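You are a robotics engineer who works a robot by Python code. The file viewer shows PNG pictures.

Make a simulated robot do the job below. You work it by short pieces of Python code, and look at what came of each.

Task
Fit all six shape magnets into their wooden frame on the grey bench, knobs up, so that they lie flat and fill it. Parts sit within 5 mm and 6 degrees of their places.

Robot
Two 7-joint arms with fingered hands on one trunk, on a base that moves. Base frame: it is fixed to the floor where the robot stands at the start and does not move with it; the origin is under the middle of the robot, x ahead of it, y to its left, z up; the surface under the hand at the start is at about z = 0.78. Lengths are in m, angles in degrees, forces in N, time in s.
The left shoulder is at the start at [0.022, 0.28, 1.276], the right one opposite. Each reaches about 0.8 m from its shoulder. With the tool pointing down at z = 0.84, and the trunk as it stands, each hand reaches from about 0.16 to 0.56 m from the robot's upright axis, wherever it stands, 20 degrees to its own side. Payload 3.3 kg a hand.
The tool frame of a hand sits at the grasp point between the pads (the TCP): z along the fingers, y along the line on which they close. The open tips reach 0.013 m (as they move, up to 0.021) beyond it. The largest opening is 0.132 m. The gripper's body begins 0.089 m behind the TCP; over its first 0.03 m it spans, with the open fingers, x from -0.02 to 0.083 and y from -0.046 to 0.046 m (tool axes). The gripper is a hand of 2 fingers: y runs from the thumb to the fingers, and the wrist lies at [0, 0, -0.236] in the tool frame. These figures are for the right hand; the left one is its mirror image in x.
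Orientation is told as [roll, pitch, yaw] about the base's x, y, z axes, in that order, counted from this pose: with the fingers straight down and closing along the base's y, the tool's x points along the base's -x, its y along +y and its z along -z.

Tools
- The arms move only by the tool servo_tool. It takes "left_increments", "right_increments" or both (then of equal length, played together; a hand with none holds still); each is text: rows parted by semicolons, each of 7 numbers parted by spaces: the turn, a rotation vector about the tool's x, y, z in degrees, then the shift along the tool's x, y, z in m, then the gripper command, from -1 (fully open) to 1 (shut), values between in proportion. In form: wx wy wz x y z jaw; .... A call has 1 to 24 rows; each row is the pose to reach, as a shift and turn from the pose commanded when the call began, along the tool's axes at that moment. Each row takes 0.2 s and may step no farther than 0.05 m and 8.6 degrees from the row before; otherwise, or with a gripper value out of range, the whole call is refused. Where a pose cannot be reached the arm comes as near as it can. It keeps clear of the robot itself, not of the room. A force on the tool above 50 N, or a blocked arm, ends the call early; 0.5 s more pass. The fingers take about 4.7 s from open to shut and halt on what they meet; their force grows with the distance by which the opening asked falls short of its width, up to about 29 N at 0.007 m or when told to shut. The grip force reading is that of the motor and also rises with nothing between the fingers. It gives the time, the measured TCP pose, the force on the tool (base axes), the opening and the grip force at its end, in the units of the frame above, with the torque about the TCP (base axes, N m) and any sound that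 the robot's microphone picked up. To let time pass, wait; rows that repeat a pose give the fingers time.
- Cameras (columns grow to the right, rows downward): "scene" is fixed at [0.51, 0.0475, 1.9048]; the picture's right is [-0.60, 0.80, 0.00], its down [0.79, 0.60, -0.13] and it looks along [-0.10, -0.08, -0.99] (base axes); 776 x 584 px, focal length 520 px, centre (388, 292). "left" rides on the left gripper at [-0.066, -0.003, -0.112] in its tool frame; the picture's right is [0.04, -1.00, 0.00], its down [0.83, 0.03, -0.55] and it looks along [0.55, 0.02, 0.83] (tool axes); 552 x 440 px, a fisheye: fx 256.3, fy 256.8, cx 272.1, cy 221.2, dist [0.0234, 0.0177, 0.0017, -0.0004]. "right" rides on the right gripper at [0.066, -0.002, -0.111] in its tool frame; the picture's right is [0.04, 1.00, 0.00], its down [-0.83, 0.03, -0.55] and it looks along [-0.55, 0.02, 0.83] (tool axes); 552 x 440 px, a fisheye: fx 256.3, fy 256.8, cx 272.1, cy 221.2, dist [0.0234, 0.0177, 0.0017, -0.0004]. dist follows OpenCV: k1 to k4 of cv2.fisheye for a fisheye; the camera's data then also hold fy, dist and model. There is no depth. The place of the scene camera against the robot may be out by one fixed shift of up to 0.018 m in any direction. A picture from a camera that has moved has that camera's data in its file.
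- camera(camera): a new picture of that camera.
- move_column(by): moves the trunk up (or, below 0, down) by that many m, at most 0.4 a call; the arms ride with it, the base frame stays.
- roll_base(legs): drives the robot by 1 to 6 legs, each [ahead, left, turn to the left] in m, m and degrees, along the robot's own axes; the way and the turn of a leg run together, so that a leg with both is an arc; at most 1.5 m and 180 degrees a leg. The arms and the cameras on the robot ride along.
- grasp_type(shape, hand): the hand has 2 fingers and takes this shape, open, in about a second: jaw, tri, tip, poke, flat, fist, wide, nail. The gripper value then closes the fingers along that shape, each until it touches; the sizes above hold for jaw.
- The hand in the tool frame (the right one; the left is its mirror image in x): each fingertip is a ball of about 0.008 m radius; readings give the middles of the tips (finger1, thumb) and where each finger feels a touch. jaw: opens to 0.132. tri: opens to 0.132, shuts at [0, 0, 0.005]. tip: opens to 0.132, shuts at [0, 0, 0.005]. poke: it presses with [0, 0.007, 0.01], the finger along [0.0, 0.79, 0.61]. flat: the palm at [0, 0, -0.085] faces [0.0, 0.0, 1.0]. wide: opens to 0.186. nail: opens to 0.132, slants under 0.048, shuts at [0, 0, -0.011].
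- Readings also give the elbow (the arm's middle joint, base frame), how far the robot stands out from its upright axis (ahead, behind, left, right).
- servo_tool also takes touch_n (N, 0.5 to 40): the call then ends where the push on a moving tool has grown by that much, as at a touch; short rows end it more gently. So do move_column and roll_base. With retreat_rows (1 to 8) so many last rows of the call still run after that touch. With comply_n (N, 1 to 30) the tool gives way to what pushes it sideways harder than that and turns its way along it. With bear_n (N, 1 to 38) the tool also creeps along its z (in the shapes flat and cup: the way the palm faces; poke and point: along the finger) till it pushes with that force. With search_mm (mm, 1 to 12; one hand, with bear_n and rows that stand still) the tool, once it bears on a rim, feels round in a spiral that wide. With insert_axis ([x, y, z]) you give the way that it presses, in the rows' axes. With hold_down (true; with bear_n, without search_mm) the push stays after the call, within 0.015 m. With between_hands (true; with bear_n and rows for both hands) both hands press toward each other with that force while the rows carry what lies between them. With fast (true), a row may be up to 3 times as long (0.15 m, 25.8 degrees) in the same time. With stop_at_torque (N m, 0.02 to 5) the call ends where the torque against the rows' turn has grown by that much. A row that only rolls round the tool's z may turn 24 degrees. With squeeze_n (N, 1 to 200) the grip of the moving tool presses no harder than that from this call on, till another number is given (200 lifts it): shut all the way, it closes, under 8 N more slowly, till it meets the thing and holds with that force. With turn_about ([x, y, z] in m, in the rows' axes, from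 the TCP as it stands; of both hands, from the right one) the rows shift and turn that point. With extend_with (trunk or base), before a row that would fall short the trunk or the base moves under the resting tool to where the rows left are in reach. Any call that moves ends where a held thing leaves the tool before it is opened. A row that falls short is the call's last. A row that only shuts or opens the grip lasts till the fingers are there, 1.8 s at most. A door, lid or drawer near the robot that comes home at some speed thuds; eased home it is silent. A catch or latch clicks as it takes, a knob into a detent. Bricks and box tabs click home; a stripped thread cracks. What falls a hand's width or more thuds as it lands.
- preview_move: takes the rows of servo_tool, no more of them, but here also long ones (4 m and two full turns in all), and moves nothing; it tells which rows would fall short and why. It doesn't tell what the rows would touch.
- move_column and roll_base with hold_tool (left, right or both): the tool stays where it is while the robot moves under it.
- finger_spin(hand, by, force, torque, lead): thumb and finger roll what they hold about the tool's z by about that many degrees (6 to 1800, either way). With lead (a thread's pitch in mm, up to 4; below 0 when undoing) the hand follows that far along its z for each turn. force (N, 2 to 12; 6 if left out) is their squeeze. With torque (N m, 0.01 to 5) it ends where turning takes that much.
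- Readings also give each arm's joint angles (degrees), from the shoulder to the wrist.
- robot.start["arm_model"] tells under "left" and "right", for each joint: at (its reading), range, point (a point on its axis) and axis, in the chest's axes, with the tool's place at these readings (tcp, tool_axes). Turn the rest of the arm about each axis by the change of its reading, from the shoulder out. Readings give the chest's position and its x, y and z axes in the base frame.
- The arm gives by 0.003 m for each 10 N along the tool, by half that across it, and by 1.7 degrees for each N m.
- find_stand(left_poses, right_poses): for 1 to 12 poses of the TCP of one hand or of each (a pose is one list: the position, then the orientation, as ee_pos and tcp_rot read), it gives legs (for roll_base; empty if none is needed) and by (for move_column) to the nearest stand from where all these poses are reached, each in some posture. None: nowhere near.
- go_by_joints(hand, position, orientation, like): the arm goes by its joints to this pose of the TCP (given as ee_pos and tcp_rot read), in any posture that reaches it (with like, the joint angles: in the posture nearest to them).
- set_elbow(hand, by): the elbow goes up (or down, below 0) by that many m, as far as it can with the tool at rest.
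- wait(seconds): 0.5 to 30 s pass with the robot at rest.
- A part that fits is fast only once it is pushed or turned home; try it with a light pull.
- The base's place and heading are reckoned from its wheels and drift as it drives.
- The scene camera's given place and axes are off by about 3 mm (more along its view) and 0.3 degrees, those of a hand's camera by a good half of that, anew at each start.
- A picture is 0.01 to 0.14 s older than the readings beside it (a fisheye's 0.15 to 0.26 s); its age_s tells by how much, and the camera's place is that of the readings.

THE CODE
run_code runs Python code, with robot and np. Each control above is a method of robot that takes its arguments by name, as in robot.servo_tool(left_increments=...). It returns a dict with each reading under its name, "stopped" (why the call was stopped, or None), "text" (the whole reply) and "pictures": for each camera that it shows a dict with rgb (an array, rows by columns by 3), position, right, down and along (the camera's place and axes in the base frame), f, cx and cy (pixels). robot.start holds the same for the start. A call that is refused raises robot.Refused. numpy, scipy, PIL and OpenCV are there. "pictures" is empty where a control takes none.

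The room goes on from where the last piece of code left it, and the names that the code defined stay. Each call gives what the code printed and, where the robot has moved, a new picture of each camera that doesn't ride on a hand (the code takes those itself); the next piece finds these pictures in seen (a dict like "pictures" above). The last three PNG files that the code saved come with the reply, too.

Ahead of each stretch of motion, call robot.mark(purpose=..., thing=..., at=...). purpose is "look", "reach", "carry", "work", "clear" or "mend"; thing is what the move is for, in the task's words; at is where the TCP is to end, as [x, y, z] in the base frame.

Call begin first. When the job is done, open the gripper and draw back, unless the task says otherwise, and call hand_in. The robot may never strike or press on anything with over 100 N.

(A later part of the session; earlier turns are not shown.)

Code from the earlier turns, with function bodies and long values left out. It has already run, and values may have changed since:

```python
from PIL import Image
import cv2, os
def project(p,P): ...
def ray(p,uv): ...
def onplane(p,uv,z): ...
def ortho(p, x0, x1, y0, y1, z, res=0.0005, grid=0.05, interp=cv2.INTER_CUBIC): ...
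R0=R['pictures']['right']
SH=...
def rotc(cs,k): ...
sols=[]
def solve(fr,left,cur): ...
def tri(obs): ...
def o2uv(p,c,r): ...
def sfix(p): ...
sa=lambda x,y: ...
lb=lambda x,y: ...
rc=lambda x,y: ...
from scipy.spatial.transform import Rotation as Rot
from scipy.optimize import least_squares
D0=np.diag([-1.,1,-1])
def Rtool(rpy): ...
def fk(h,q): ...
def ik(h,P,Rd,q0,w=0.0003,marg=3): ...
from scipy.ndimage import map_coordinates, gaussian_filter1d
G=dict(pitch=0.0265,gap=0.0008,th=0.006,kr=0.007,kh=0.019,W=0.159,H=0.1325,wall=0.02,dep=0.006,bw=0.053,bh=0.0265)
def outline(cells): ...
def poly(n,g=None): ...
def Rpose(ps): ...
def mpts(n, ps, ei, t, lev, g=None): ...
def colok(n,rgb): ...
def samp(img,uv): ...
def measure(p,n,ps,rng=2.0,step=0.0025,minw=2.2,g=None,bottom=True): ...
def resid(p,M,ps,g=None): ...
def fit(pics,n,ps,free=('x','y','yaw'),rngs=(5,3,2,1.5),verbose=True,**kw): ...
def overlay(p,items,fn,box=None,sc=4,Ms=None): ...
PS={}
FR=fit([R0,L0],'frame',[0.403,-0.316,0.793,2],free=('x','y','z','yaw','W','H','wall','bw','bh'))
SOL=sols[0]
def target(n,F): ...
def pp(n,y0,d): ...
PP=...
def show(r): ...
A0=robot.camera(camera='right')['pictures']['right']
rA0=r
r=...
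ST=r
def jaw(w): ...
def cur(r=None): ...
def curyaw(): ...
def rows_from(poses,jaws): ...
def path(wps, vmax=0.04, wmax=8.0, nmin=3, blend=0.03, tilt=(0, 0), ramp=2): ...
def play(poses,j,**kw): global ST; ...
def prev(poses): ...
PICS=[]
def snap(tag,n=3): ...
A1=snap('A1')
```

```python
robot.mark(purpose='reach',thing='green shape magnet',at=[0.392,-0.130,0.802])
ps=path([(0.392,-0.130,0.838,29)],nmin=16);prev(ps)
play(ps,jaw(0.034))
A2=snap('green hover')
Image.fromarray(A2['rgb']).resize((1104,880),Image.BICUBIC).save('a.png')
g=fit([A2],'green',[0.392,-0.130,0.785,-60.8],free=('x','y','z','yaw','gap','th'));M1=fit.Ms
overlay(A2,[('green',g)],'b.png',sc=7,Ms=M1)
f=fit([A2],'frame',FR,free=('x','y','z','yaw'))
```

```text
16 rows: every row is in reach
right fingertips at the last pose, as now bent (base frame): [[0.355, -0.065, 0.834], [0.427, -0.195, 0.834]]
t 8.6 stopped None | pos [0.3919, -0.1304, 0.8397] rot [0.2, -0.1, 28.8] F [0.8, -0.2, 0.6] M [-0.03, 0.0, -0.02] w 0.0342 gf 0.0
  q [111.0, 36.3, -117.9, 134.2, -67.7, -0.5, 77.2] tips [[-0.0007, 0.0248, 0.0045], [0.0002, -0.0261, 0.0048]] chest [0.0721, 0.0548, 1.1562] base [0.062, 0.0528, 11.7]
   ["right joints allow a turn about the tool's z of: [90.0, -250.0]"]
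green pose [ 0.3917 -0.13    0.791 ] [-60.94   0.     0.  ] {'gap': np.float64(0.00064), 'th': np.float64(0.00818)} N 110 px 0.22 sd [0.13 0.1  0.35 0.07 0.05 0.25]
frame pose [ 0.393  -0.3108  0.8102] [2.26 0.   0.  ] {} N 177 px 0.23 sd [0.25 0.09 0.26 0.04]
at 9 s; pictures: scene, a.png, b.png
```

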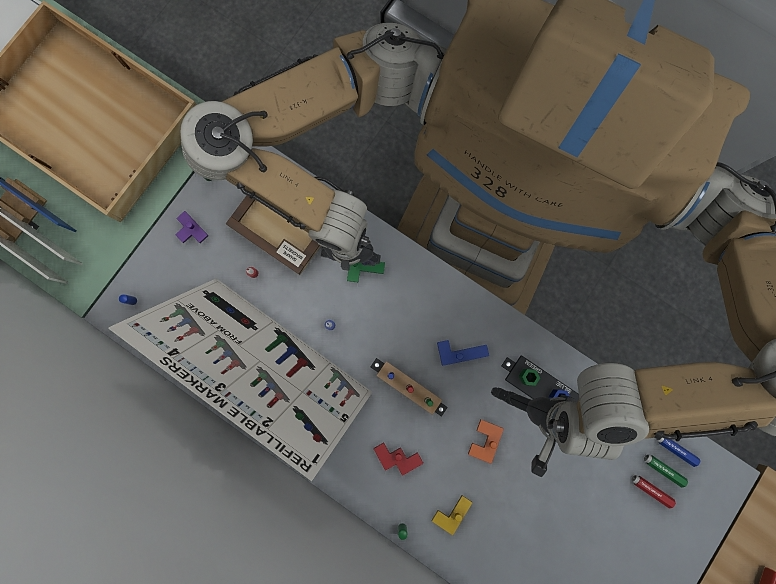

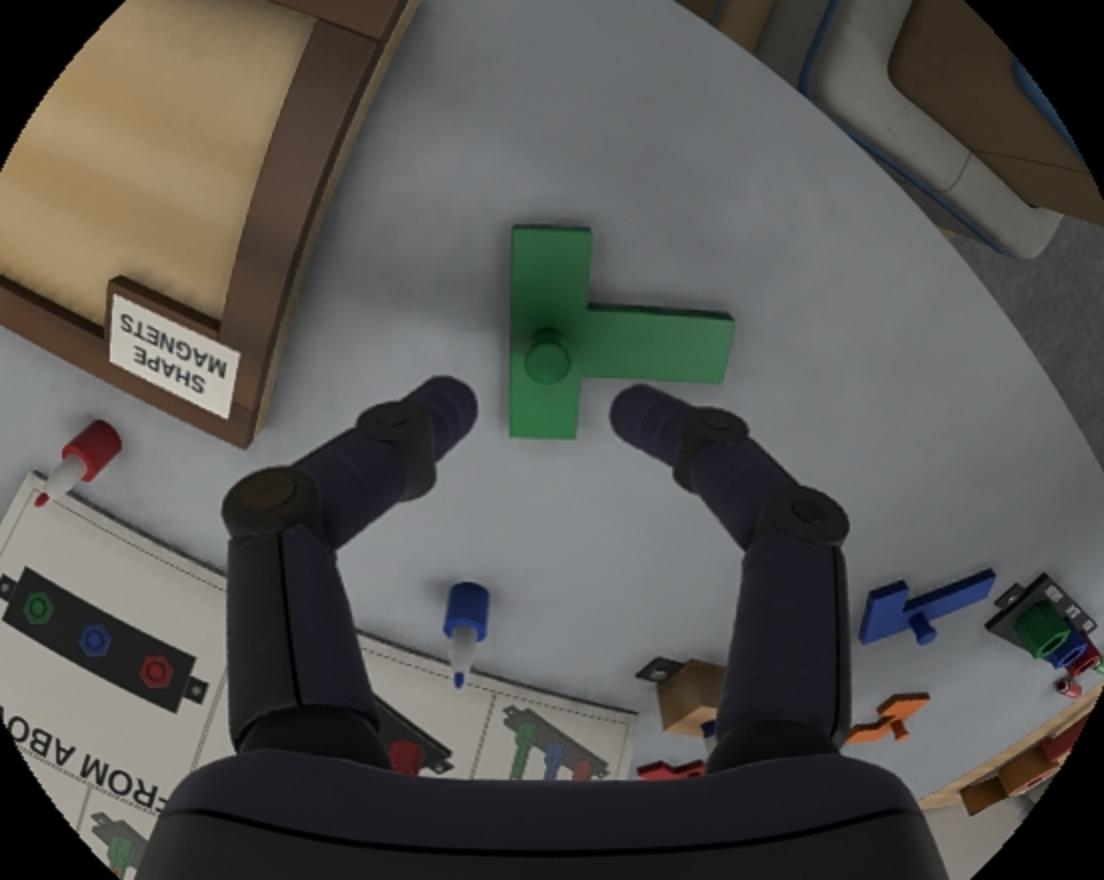

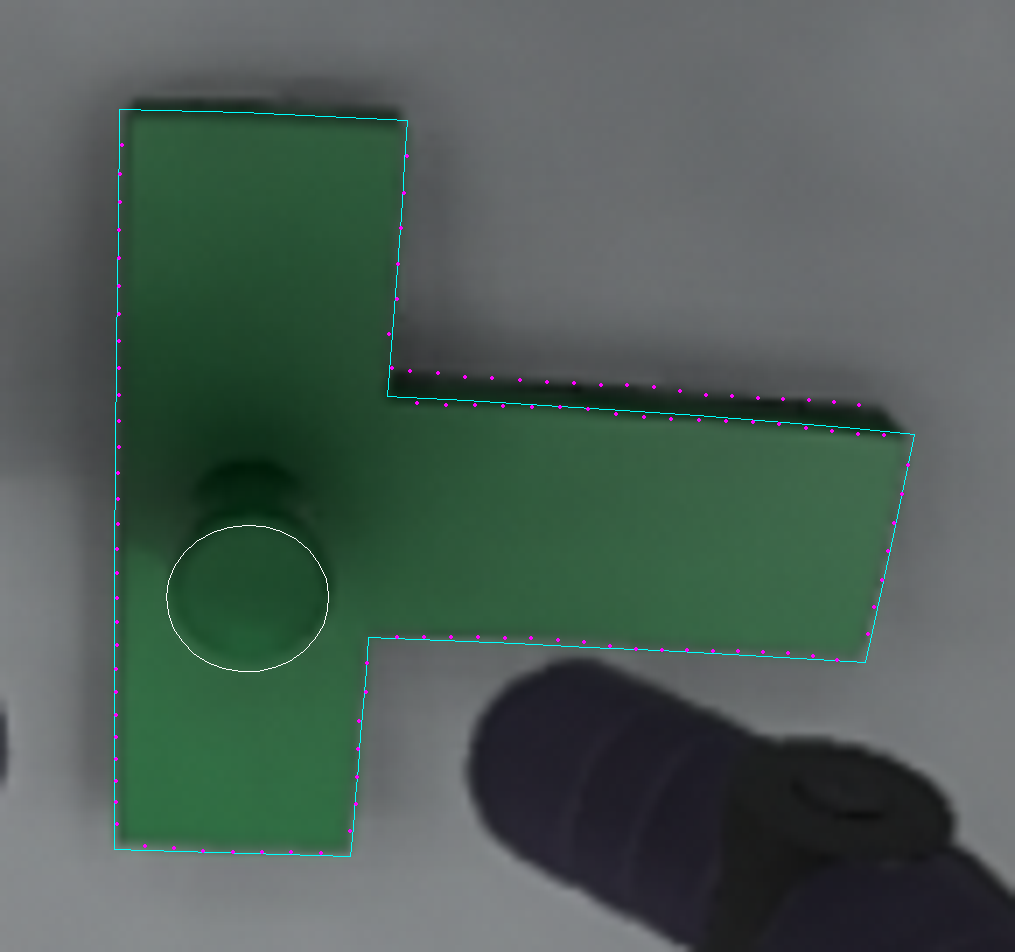

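```python
def zoom(p,box,sc,gain=1.0):
    a=np.clip(p['rgb'].astype(float)*gain,0,255).astype(np.uint8)
    return Image.fromarray(a).crop(box).resize(((box[2]-box[0])*sc,(box[3]-box[1])*sc),Image.BICUBIC)
zoom(A2,(420,278,505,378),12,1.6).save('a.png')
zoom(A1,(45,225,100,270),18,1.6).save('b.png')
zoom(A2,(250,150,300,200),18,2.2).save('c.png')
```

```text
at 9 s; pictures: a.png, b.png, c.png
```

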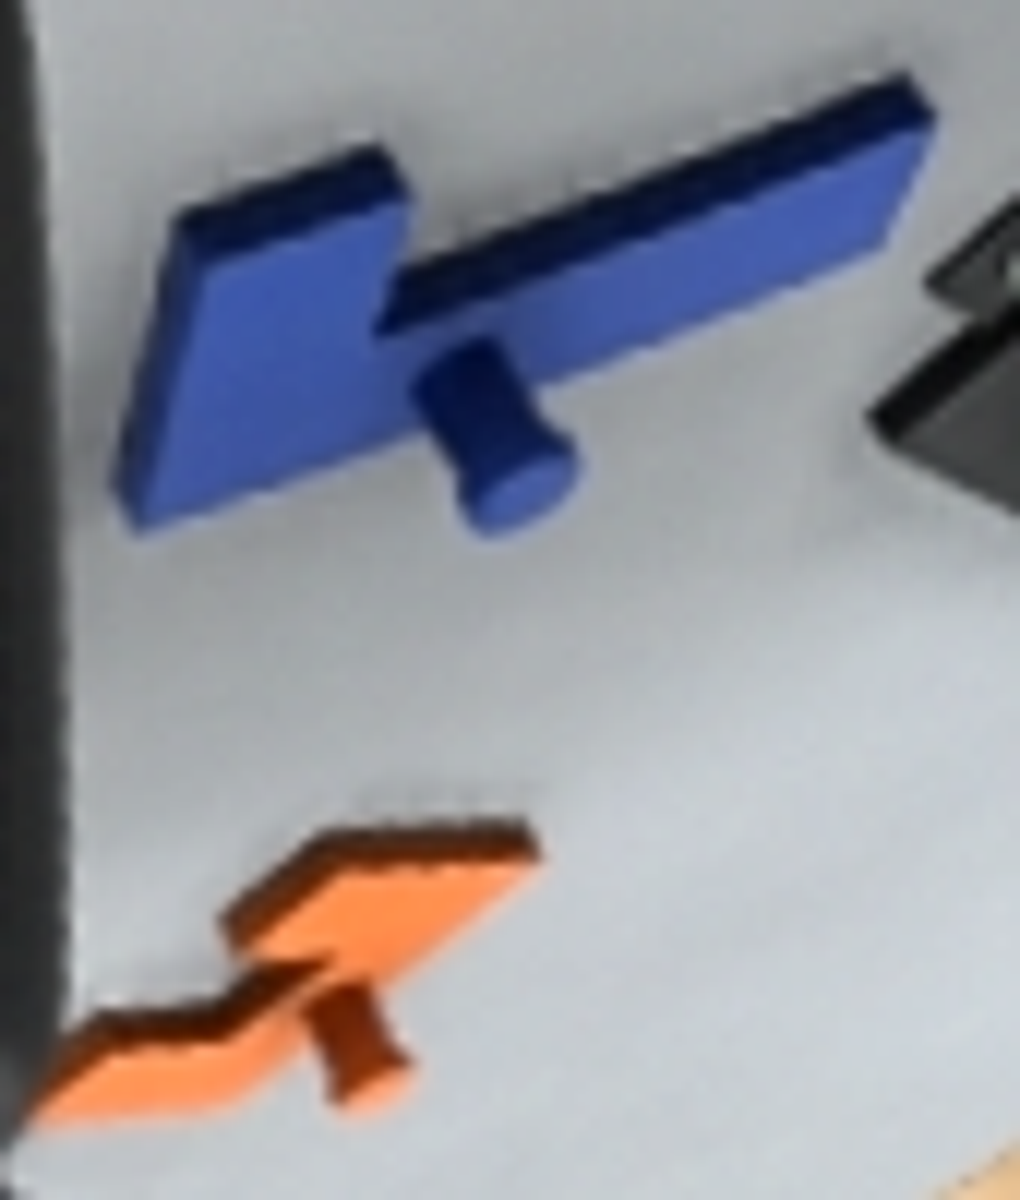

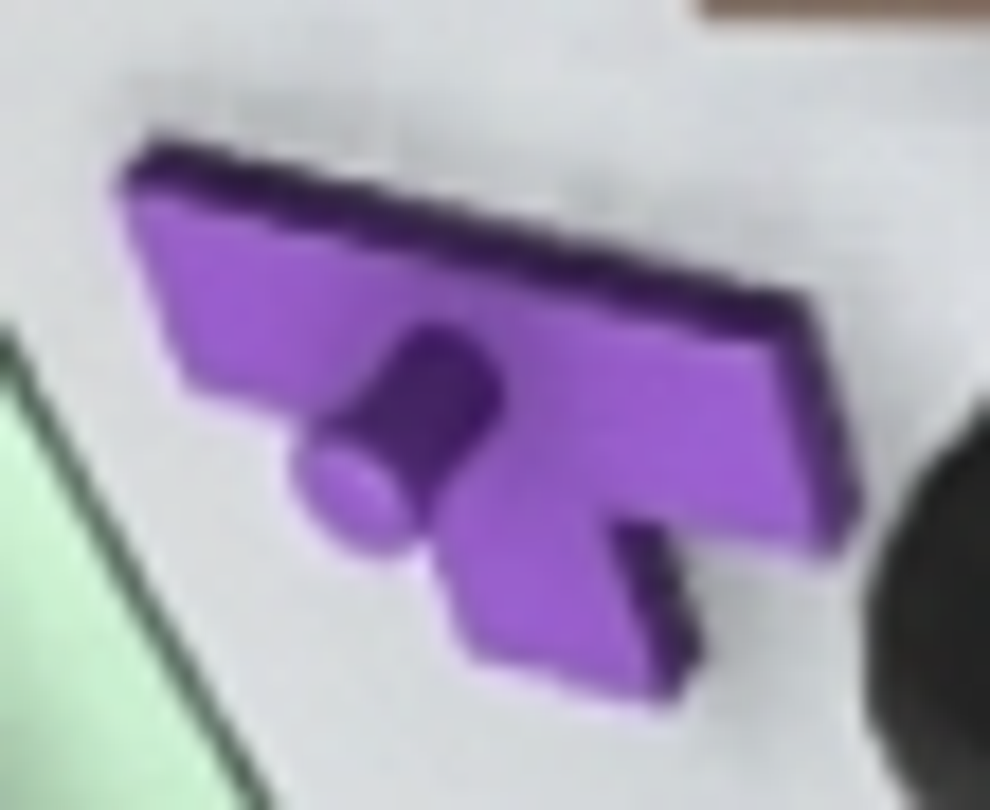

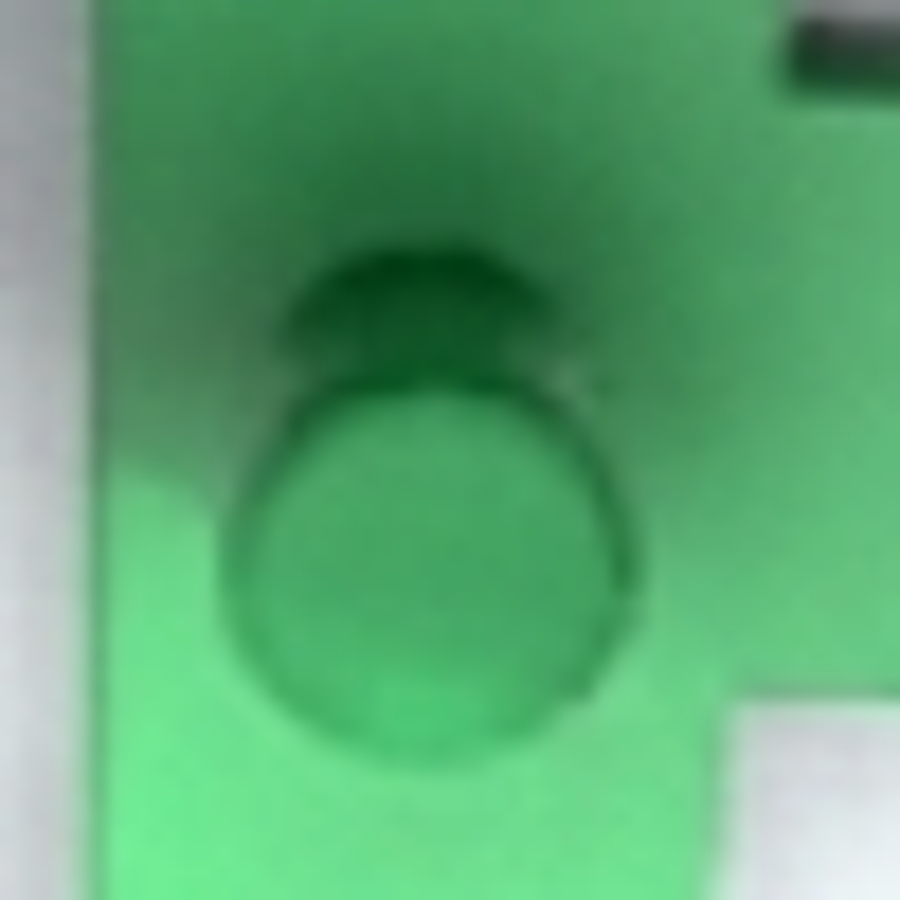

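```python
def toolcam(p,st=None):
    st=st or p['st'];P,Rm=cur(st);q=dict(p)
    q['position']=Rm.T@(p['position']-P)
    for k in('right','down','along'):q[k]=Rm.T@p[k]
    return q
A0['st']=rA0;R0['st']=robot.start
for p in (R0,A0,A1,A2):
    q=toolcam(p);print(q['position'].round(4),q['along'].round(4),q['right'].round(4))
def fitball(p,c,angs):
    q=toolcam(p);img=p['rgb'].astype(np.float32);u0=project(q,np.array(c));pts=[]
    for a in np.radians(angs):
        d=np.array([np.cos(a),np.sin(a)]);s=np.arange(9,25,.25)
        pr=samp(img,u0+s[:,None]*d);gr=np.linalg.norm(gaussian_filter1d(pr,2,axis=0,order=1),axis=1);pts.append(u0+s[gr.argmax()]*d)
    D=ray(q,np.array(pts))
    def f(x):
        v=np.array([x[0],x[1],c[2]])-q['position'];return (np.linalg.norm(np.cross(D,v),axis=1)-x[2])*1000
    s=least_squares(f,[c[0],c[1],0.008],loss='cauchy',f_scale=0.2,x_scale=1e-3);return s.x.round(4),np.std(s.fun).round(2)
for p in (R0,A1,A2):
    t=p['st']['right_fingertips'];print(t,fitball(p,t[0],np.arange(150,290,6)),fitball(p,t[1],np.arange(-110,30,6)))
G['th']=0.007;G['dep']=0.007;G['gap']=0.0006;G['wall']=0.02
for i,p in enumerate((A0,A1,A2)):
    f=fit([p],'frame',[0.4017,-0.3157,0.799,2.43],free=('x','y','z','yaw'),rngs=(3,2,1.5))
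    if i:overlay(p,[('frame',f)],'ab'[i-1]+'.png',sc=5,Ms=fit.Ms)
    fit([p],'green',[0.392,-0.130,0.788,-60.9],free=('x','y','z','yaw'))
    fit([p],'blue',[0.4188,0.165,0.788,-41.3],free=('x','y','z','yaw'))
```

```text
[ 0.0657 -0.0013 -0.1123] [-0.5517  0.0219  0.8337] [ 3.950e-02  9.992e-01 -1.000e-04]
[ 0.0666 -0.0026 -0.11  ] [-0.5535  0.0216  0.8325] [0.0409 0.9991 0.0012]
[ 0.0661 -0.0026 -0.1117] [-0.5521  0.0229  0.8335] [4.230e-02 9.991e-01 5.000e-04]
[ 0.0659 -0.0028 -0.111 ] [-0.5527  0.0224  0.8331] [0.0425 0.9992 0.0013]
[[0.0004, 0.0736, 0.0048], [0.0003, -0.0734, 0.0054]] (array([-0.0016,  0.0756,  0.0077]), np.float64(2.04)) (array([-0.002 , -0.0745,  0.0083]), np.float64(2.95))
[[0.0004, 0.0736, 0.0048], [0.0003, -0.0734, 0.0054]] (array([-0.0011,  0.0747,  0.0082]), np.float64(0.09)) (array([-0.01  , -0.0812,  0.0164]), np.float64(0.45))
[[-0.0007, 0.0248, 0.0045], [0.0002, -0.0261, 0.0048]] (array([-0.001 ,  0.0253,  0.0083]), np.float64(0.11)) (array([-0.0018, -0.0269,  0.0092]), np.float64(0.11))
frame pose [ 0.4034 -0.3168  0.798 ] [2.22 0.   0.  ] {} N 425 px 0.21 sd [0.05 0.08 0.13 0.04]
green pose [ 0.3922 -0.1319  0.7915] [-61.03   0.     0.  ] {} N 74 px 0.22 sd [0.24 0.13 0.79 0.18]
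blue pose [0.4195 0.167  0.7859] [-41.37   0.     0.  ] {} N 122 px 0.07 sd [0.06 0.23 0.25 0.03]
frame pose [ 0.4014 -0.3153  0.7999] [2.45 0.   0.  ] {} N 453 px 0.22 sd [0.03 0.07 0.08 0.03]
green pose [ 0.39   -0.1306  0.7903] [-60.94   0.     0.  ] {} N 74 px 0.18 sd [0.14 0.07 0.32 0.1 ]
blue pose [0.4173 0.169  0.7864] [-41.31   0.     0.  ] {} N 91 px 0.08 sd [0.09 0.34 0.25 0.05]
frame pose [ 0.4004 -0.3164  0.7981] [2.17 0.   0.  ] {} N 184 px 0.13 sd [0.11 0.06 0.15 0.02]
green pose [ 0.3915 -0.13    0.7911] [-60.94   0.     0.  ] {} N 110 px 0.25 sd [0.11 0.06 0.22 0.08]
blue pose [0.4185 0.1697 0.7894] [-41.2   0.    0. ] {} N 123 px 0.14 sd [0.16 0.5  0.25 0.1 ]
at 9 s; pictures: a.png, b.png
```

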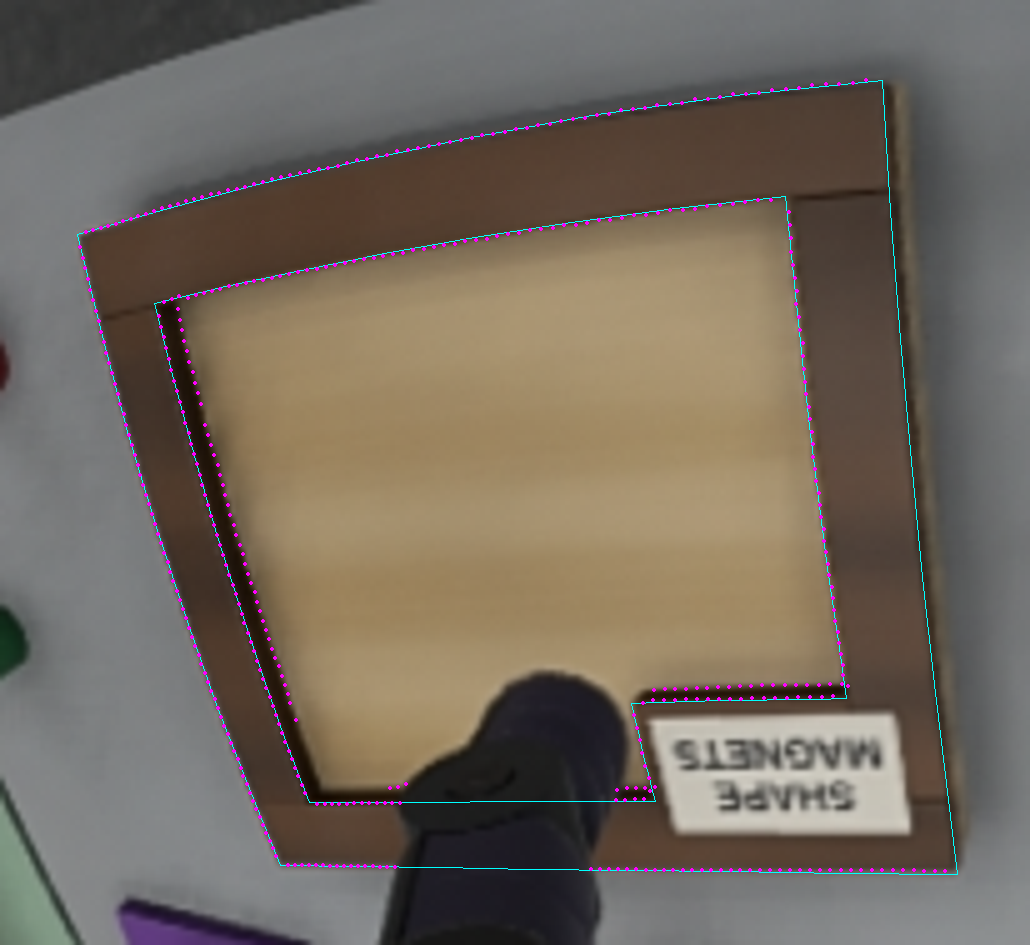

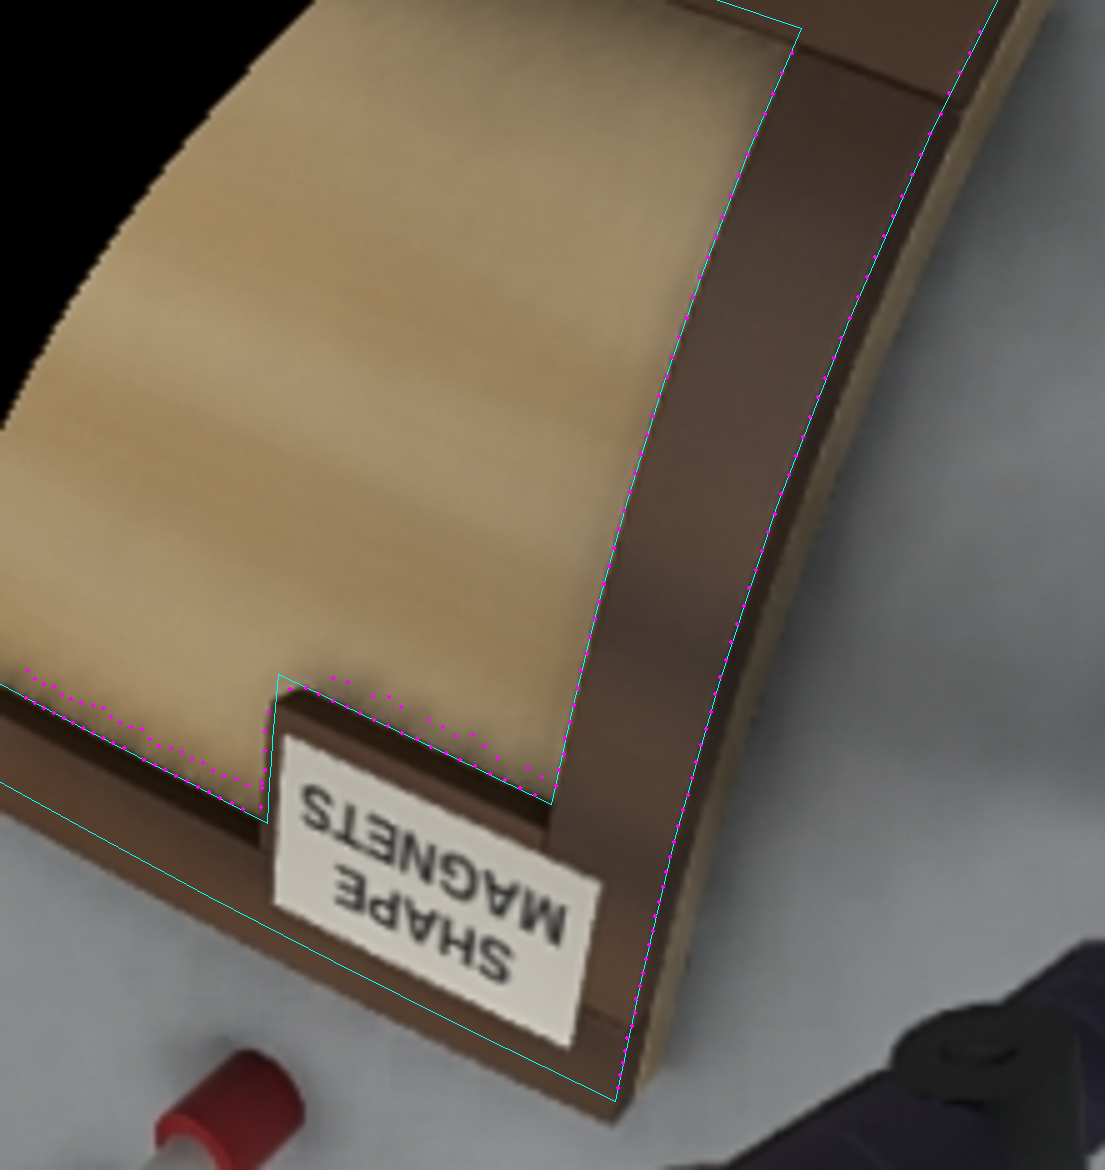

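```python
def samp(img,uv):
    sh=uv.shape[:-1];u=uv.reshape(-1,2).astype(np.float32);out=[]
    for i in range(0,len(u),30000):
        out.append(cv2.remap(img,u[i:i+30000,0][None],u[i:i+30000,1][None],cv2.INTER_CUBIC,borderMode=cv2.BORDER_REPLICATE)[0])
    return np.concatenate(out).reshape(*sh,3)
def measure(p,n,ps,rng=2.0,step=0.0025,minw=2.6,g=None,bottom=True):
    g=g or G;V=poly(n,g);ei=[];t=[]
    for i in range(len(V)):
        Ln=np.linalg.norm(V[(i+1)%len(V)]-V[i]);k=max(2,int((Ln-0.006)/step))
        tt=np.linspace(0.003/Ln,1-0.003/Ln,k);ei+=[i]*k;t+=list(tt)
    ei=np.array(ei);t=np.array(t);z0=np.zeros(len(t))
    P=mpts(n,ps,ei,t,z0,g);T=mpts(n,ps,ei,t+1e-3,z0,g)-P;T/=np.linalg.norm(T,axis=1)[:,None]
    No=np.cross(T,Rpose(ps)[:,2])
    u=project(p,P);tu=project(p,P+T*1e-4)-u;tu/=np.linalg.norm(tu,axis=1)[:,None]
    nu=np.c_[tu[:,1],-tu[:,0]];nu*=np.sign(((project(p,P+No*1e-4)-u)*nu).sum(1))[:,None]
    ub=project(p,mpts(n,ps,ei,t,z0+1,g));w=((ub-u)*nu).sum(1)
    a=(w<0.2)|(w>minw); b=(w>minw)&(n!='fout')&bottom
    ei=np.r_[ei[a],ei[b]];t=np.r_[t[a],t[b]];lev=np.r_[z0[a],z0[b]+1];u=np.r_[u[a],ub[b]];nu=np.r_[nu[a],nu[b]];tu=np.r_[tu[a],tu[b]];w=np.r_[w[a],w[b]]
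    s=np.arange(-rng-2.5,rng+2.51,0.25);img=p['rgb'].astype(np.float32)
    uv=u[:,None,None,:]+s[None,:,None,None]*nu[:,None,None,:]+np.array([-1.,0,1])[None,None,:,None]*tu[:,None,None,:]
    pr=samp(img,uv).mean(2);gv=gaussian_filter1d(pr,1.6,axis=1,order=1)*4;gr=np.linalg.norm(gv,axis=2);gl=gv.sum(2)
    ok=colok(n,pr.reshape(-1,3)).reshape(gr.shape)
    hsv=cv2.cvtColor(np.clip(pr,0,255).astype(np.uint8),cv2.COLOR_RGB2HSV).astype(float)
    fing=(hsv[...,2]<62)&((hsv[...,1]<40)|((hsv[...,0]>115)&(hsv[...,0]<145)&(hsv[...,1]<110)))
    keep=[];off=[]
    for i in range(len(u)):
        if not(4<u[i,0]<img.shape[1]-5 and 4<u[i,1]<img.shape[0]-5):continue
        if 'dist' in p and np.hypot(u[i,0]-p['cx'],u[i,1]-p['cy'])>290:continue
        c=[j for j in range(8,len(s)-8) if -rng<=s[j]<=rng and gr[i,j]>=gr[i,j-1] and gr[i,j]>gr[i,j+1] and gr[i,j]>9]
        if w[i]>minw and minw>1:
            if lev[i]:c=[j for j in c if gl[i,j]>0 and gr[i,j]>14 and ok[i,max(0,j-int(w[i]*4)-6):j-3].any()]
            else:c=[j for j in c if gl[i,j]<0 and ok[i,j-7]]
        else:c=[j for j in c if ok[i,j-7] and not(fing[i,j+6] and fing[i,-1])]
        if not c:continue
        j=max(c,key=lambda j:gr[i,j]*np.exp(-(s[j]/rng)**2/2))
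        d=0.5*(gr[i,j-1]-gr[i,j+1])/(gr[i,j-1]-2*gr[i,j]+gr[i,j+1])
        keep.append(i);off.append(s[j]+d*0.25)
    k=np.array(keep,int)
    return dict(n=n,ei=ei[k],t=t[k],lev=lev[k],m=u[k]+nu[k]*np.array(off)[:,None],nu=nu[k])
CAL=np.zeros(6)
def cal(p,c=None):
    c=CAL if c is None else c
    q=dict(p);B=np.array([p['right'],p['down'],p['along']]).T
    U,_,Vt=np.linalg.svd(B);B=U@Vt
    q['position']=p['position']+B@c[:3]*1e-3;B=B@Rot.from_rotvec(np.radians(c[3:])).as_matrix()
    q['right'],q['down'],q['along']=B.T;return q
OBS=[]
for i,p in enumerate((A0,A1,A2)):
    for n,ps in dict(frame=[0.403,-0.316,0.799,2.43],green=[0.392,-0.130,0.790,-60.9],blue=[0.4188,0.168,0.788,-41.3],orange=[0.523,0.33,0.788,15],purple=[0.544,-0.474,0.788,-9]).items():
        if n=='purple' and i!=1:continue
        f=fit([p],n,ps,free=('x','y','z','yaw'),rngs=(4,3,2,1.5));OBS+=[(p,n,M) for _,M in fit.Ms]
        if n=='frame' and i==2:overlay(p,[(n,f)],'a.png',sc=4,Ms=fit.Ms)
def bundle(OBS,init,gs=('pitch','gap','th','W','H','wall','dep','bw','bh'),sp=0.4,sr=0.08):
    names=list(init);pics=[];
    for p,_,_ in OBS:
        if not any(p is q for q in pics):pics.append(p)
    idx=[[p is q for q in pics].index(True) for p,_,_ in OBS]
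    nn=len(names)*3;ng=len(gs)
    def unp(x):
        c=x[:6];g=dict(G)
        for k,v in zip(gs,x[8:8+ng]):g[k]+=v*1e-3
        o=8+ng;P={}
        for i,n in enumerate(names):
            a=init[n];d=x[o+3*i:o+3*i+3];P[n]=np.array([a[0]+d[0]*1e-3,a[1]+d[1]*1e-3,a[2]+x[7 if n=='frame' else 6]*1e-3,a[3]+d[2],0,0])
        return c,g,P,x[o+nn:].reshape(-1,6)
    def fn(x):
        c,g,P,e=unp(x);qs=[cal(p,c+e[i]) for i,p in enumerate(pics)]
        r=np.concatenate([resid(qs[i],M,P[n],g) for i,(p,n,M) in zip(idx,OBS)])
        r=np.sign(r)*0.25*np.sqrt(np.log1p((r/0.25)**2))
        return np.r_[r/0.5,c[:3]/1.5,c[3:]/0.2,(e[:,:3]/sp).ravel(),(e[:,3:]/sr).ravel()]
    s=least_squares(fn,np.zeros(8+ng+nn+6*len(pics)),max_nfev=30)
    c,g,P,e=unp(s.x);sd=np.sqrt(np.diag(np.linalg.pinv(s.jac.T@s.jac)))
    print('cal',c.round(2),sd[:8].round(2));print({k:round(float(g[k])*1e3,2) for k in gs},sd[8:8+ng].round(2))
    for n in P:print(n,P[n][:4].round(4))
    print(e.round(2));return c,g,P
np.set_printoptions(suppress=True,linewidth=150)
INIT=dict(frame=[0.403,-0.316,0.799,2.43],green=[0.392,-0.130,0.788,-60.9],blue=[0.4188,0.168,0.788,-41.3],orange=[0.523,0.33,0.788,15],purple=[0.544,-0.474,0.788,-9])
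c,g,P=bundle(OBS,INIT)
```

```text
frame pose [ 0.4034 -0.3168  0.7978] [2.23 0.   0.  ] {} N 321 px 0.21 sd [0.05 0.08 0.14 0.04]
green pose [ 0.3923 -0.1318  0.7915] [-60.95   0.     0.  ] {} N 74 px 0.23 sd [0.25 0.14 0.8  0.2 ]
blue pose [0.4196 0.1674 0.7855] [-41.33   0.     0.  ] {} N 52 px 0.07 sd [0.11 0.39 0.41 0.06]
orange pose [0.5271 0.3342 0.7816] [15.89  0.    0.  ] {} N 52 px 0.11 sd [1.   2.11 1.55 0.22]
frame pose [ 0.4014 -0.3153  0.7999] [2.44 0.   0.  ] {} N 470 px 0.22 sd [0.03 0.07 0.07 0.02]
green pose [ 0.39   -0.1306  0.7902] [-60.95   0.     0.  ] {} N 74 px 0.17 sd [0.13 0.07 0.32 0.1 ]
blue pose [0.4172 0.1687 0.7866] [-41.32   0.     0.  ] {} N 118 px 0.07 sd [0.07 0.25 0.19 0.03]
orange pose [0.523  0.3316 0.7858] [15.57  0.    0.  ] {} N 135 px 0.15 sd [0.4  0.89 0.48 0.21]
purple pose [ 0.5385 -0.4681  0.7907] [-8.91  0.    0.  ] {} N 113 px 0.13 sd [0.37 0.49 0.42 0.11]
frame pose [ 0.4027 -0.3148  0.8018] [2.41 0.   0.  ] {} N 243 px 0.28 sd [0.19 0.09 0.21 0.05]
green pose [ 0.3915 -0.13    0.7911] [-60.93   0.     0.  ] {} N 108 px 0.25 sd [0.11 0.06 0.23 0.08]
blue pose [0.4175 0.167  0.7907] [-41.07   0.     0.  ] {} N 148 px 0.15 sd [0.27 0.75 0.41 0.1 ]
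orange pose [0.5216 0.326  0.7918] [16.31  0.    0.  ] {} N 124 px 0.11 sd [0.3  0.78 0.26 0.21]
cal [0.12 0.44 0.28 0.09 0.26 0.18] [0.95 1.14 1.34 0.07 0.12 0.17 1.76 1.73]
{'pitch': 25.69, 'gap': 0.51, 'th': 7.17, 'W': 154.41, 'H': 129.18, 'wall': 19.45, 'dep': 6.69, 'bw': 51.04, 'bh': 25.5} [0.11 0.06 0.1  0.54 0.46 0.09 0.11 0.26 0.15]
frame [ 0.4006 -0.3108  0.804   2.3152]
green [  0.3906  -0.1294   0.7923 -61.0376]
blue [  0.417    0.1655   0.7923 -41.6371]
orange [ 0.5213  0.3262  0.7923 15.7269]
purple [ 0.5368 -0.4632  0.7923 -9.1044]
[[ 0.15 -0.42 -0.21  0.05  0.07 -0.  ]
 [-0.22  0.5   0.16 -0.13  0.    0.01]
 [ 0.08 -0.05  0.07  0.09 -0.03  0.02]]
at 9 s; pictures: a.png
```

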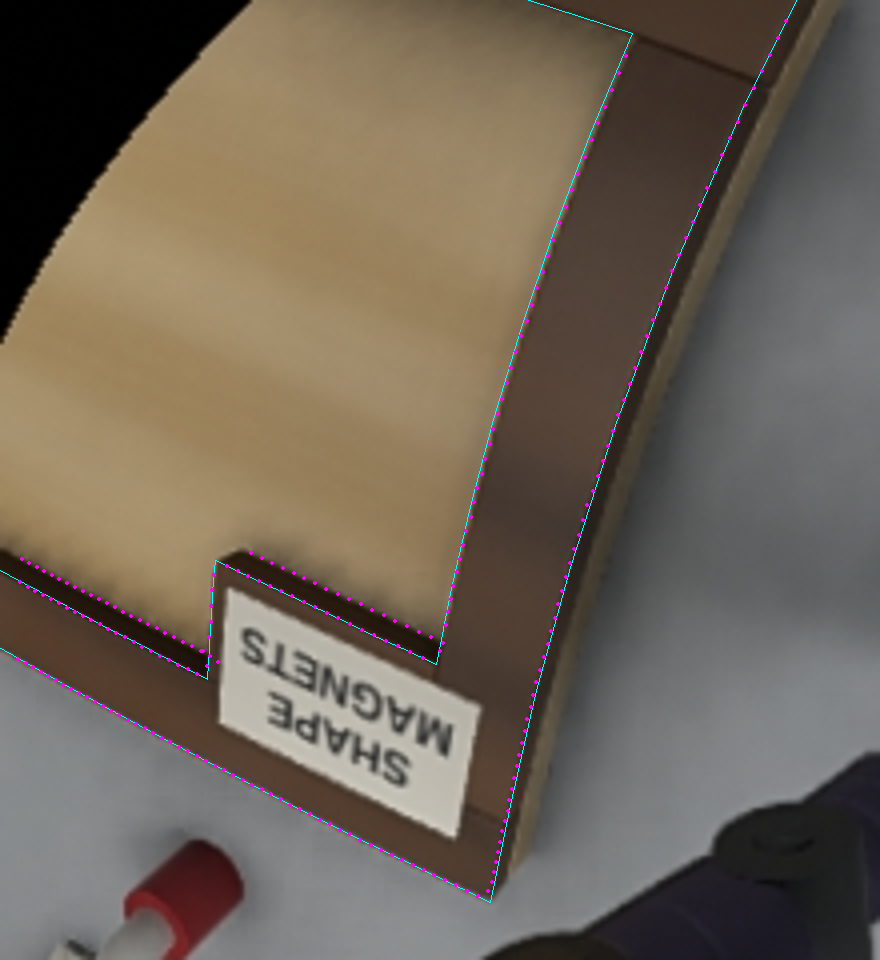

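```python
G.update(pitch=0.0258,gap=0.00055,th=0.007,W=0.1555,H=0.130,wall=0.0196,dep=0.0068,bw=0.0515,bh=0.0257,kr=0.0075,kh=0.019)
MP=np.array([0.066,-0.002,-0.111]);_a=np.array([-0.5525,0.0222,0.8332]);_r=np.array([0.0405,0.9992,0.0003])
_a/=np.linalg.norm(_a);_r-=_a*(_a@_r);_r/=np.linalg.norm(_r);MB=np.array([_r,np.cross(_a,_r),_a]).T
def tcp_of(p):
    B=np.array([p['right'],p['down'],p['along']]).T;U,_,Vt=np.linalg.svd(B);Rm=U@Vt@MB.T
    return p['position']-Rm@MP,Rm
def rpy(Rm):return Rot.from_matrix(Rm@D0).as_euler('xyz',degrees=True)
def sync():
    P,Rm=tcp_of(robot.camera(camera='right')['pictures']['right'])
    ST['right_ee_pos']=list(P);ST['right_tcp_rot']=list(rpy(Rm));print('  tcp by camera',P.round(4),rpy(Rm).round(2))
_play=play
def play(poses,j,**kw):
    _play(poses,j,**kw);sync();return ST
sync()
g=fit([A2],'green',[0.3915,-0.130,0.791,-60.9],free=('x','y','z','yaw'))
PINCH=np.array([-0.0009,-0.0002,0.0047])
def grip_pos(g,yaw,h=0.0092):
    return np.array([g[0],g[1],g[2]+h])-Rtool([0,0,yaw])@PINCH
gp=grip_pos(g,29);print(gp)
robot.mark(purpose='reach',thing='green shape magnet',at=[float(v) for v in gp])
play(path([(*gp,29)],nmin=5),jaw(0.022),touch_n=4)
A3=snap('green around')
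g=fit([A3],'green',g,free=('x','y','z','yaw'));P,Rm=tcp_of(A3);print('in tool',Rm.T@(g[:3]-P))
overlay(A3,[('green',g)],'a.png',sc=6,Ms=fit.Ms)
```

```text
tcp by camera [ 0.3924 -0.131   0.8397] [ 0.14 -0.11 28.91]
green pose [ 0.3912 -0.1302  0.7921] [-60.95   0.     0.  ] {} N 108 px 0.26 sd [0.11 0.06 0.22 0.09]
[ 0.39026702 -0.13047997  0.80601903]
t 10.4 stopped None | pos [0.3897, -0.1287, 0.8044] rot [-0.3, 0.1, 28.8] F [-0.4, 0.8, 0.3] M [-0.01, 0.03, -0.03] w 0.0224 gf 0.1
  q [104.6, 34.3, -119.9, 131.0, -66.3, -6.8, 75.6] tips [[0.0001, 0.019, 0.0049], [0.0003, -0.0186, 0.0055]] chest [0.0722, 0.0548, 1.1561] base [0.062, 0.0528, 11.7]
   ["right joints allow a turn about the tool's z of: [100.0, -250.0]"]
  tcp by camera [ 0.3916 -0.1287  0.8065] [-0.26 -0.06 28.82]
green pose [ 0.3912 -0.1288  0.7889] [-61.02   0.     0.  ] {} N 98 px 0.36 sd [0.09 0.08 0.2  0.1 ]
in tool [0.00040554 0.00016531 0.01753564]
at 10 s; pictures: scene, a.png
```

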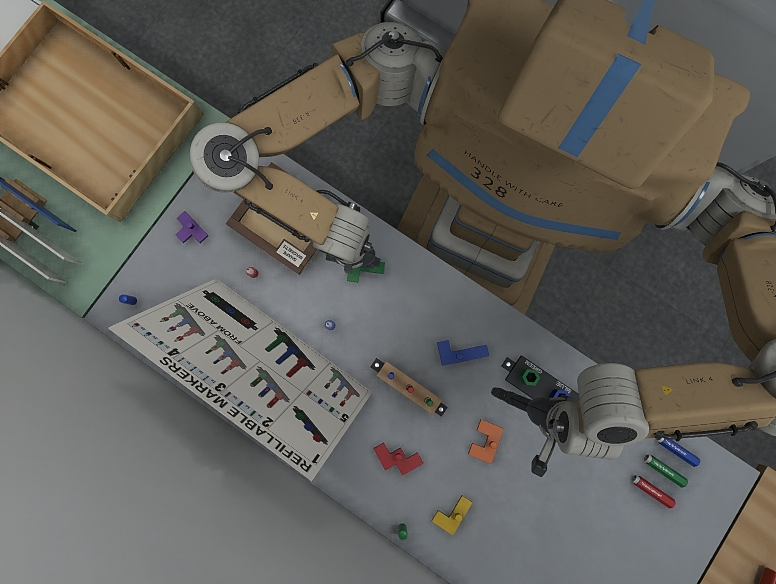

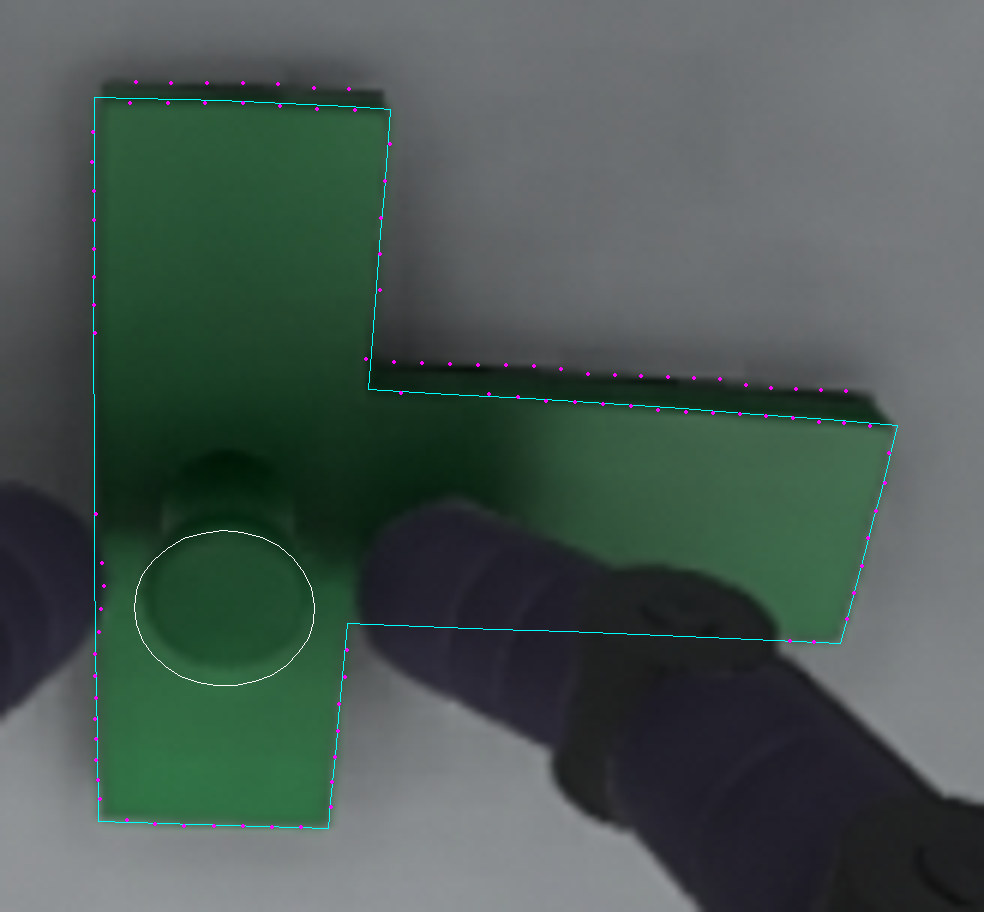

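```python
def posed(p,P,Rm):
    q=dict(p);q['position']=P+Rm@MP;q['right'],q['down'],q['along']=(Rm@MB).T;return q
def toolcam(p,st=None):return posed(p,np.zeros(3),np.eye(3))
for p in (A2,A3):
    t=p['st']['right_fingertips'];print(t,fitball(p,t[0],np.arange(110,270,6)),fitball(p,t[1],np.arange(-90,70,6)))
for fr in (('x','y','z','yaw','gap'),('x','y','z','yaw','gap','th'),('x','y','z','yaw','gap','th','tx','ty')):
    g=fit([A3],'green',g[:4],free=fr);P,Rm=tcp_of(A3);print('in tool',(Rm.T@(g[:3]-P)).round(4))
zoom(A3,(225,140,325,240),10,2.0).save('a.png')
```

```text
[[-0.0007, 0.0248, 0.0045], [0.0002, -0.0261, 0.0048]] (array([-0.0008,  0.0255,  0.0079]), np.float64(0.08)) (array([-0.0013, -0.0259,  0.0088]), np.float64(0.13))
[[0.0001, 0.019, 0.0049], [0.0003, -0.0186, 0.0055]] (array([-0.0008,  0.0198,  0.0082]), np.float64(0.11)) (array([-0.0017, -0.0191,  0.0087]), np.float64(1.38))
green pose [ 0.3913 -0.1288  0.7888] [-61.01   0.     0.  ] {'gap': np.float64(0.00051)} N 98 px 0.35 sd [0.15 0.12 0.33 0.1  0.07]
in tool [0.0003 0.0002 0.0177]
green pose [ 0.3914 -0.1287  0.7888] [-61.01   0.     0.  ] {'gap': np.float64(0.00054), 'th': np.float64(0.00804)} N 98 px 0.27 sd [0.11 0.09 0.24 0.07 0.06 0.22]
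in tool [0.0002 0.0002 0.0177]
green pose [ 0.3913 -0.1288  0.7892] [-61.04  -0.52   0.27] {'gap': np.float64(0.00056), 'th': np.float64(0.00789)} N 98 px 0.25 sd [0.14 0.09 0.4  0.08 0.05 0.21 0.35 0.2 ]
in tool [0.0003 0.0002 0.0172]
at 10 s; pictures: a.png
```

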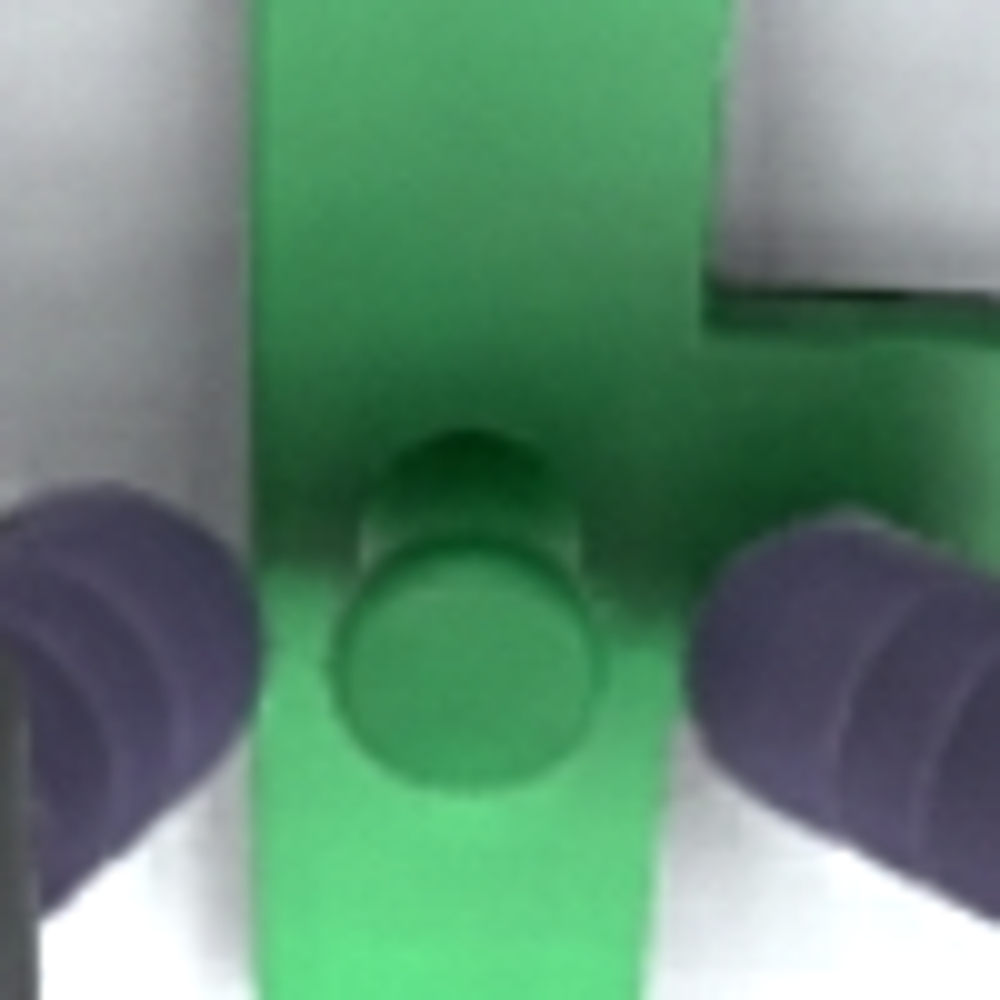

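```python
G['th']=0.008
def raw(rows,**kw):
    global ST
    ST=robot.servo_tool(right_increments=';'.join(' '.join('%.5f'%v for v in r) for r in rows),**kw);show(ST)
    extra=[l for l in ST['text'].split('\n') if not l.startswith(('left_','right_ee','right_tcp','right_wrist_force:','right_moment','right_grip','right_shape','right_fingertips','right_joint','right joints','right_elbow','time','trunk','robot x','stands','chest'))]
    if extra:print('  ',extra)
    return ST
j=jaw(0.022)
raw([[0,0,0,0.0011,0,0.002,j],[0,0,0,0.0011,0,0.0035,j],[0,0,0,0.0011,0,0.0035,1]],squeeze_n=14)
A4=snap('green gripped')
g=fit([A4],'green',g[:4],free=('x','y','z','yaw'));P,Rm=tcp_of(A4);print(P,'in tool',(Rm.T@(g[:3]-P)).round(4))
overlay(A4,[('green',g)],'a.png',sc=6,Ms=fit.Ms)
```

```text
t 12.3 stopped None | pos [0.3891, -0.1302, 0.8028] rot [-0.2, 0.0, 28.8] F [0.0, 0.2, 0.9] M [0.03, 0.06, 0.0] w 0.0092 gf 13.3
  q [104.2, 34.5, -120.1, 131.1, -66.2, -7.5, 75.5] tips [[0.0003, 0.012, 0.0039], [-0.0002, -0.0112, 0.0038]] chest [0.0721, 0.0548, 1.1561] base [0.062, 0.0528, 11.7]
   ['right_touch: [[-0.0012, 0.0066, 0.0043], [-0.0011, -0.0052, 0.0038]]']
green pose [ 0.3906 -0.1286  0.7893] [-60.71   0.     0.  ] {} N 92 px 0.3 sd [0.08 0.09 0.19 0.1 ]
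[ 0.38953307 -0.13078088  0.80228325] in tool [-0.002   0.0014  0.0129]
at 12 s; pictures: scene, a.png
```

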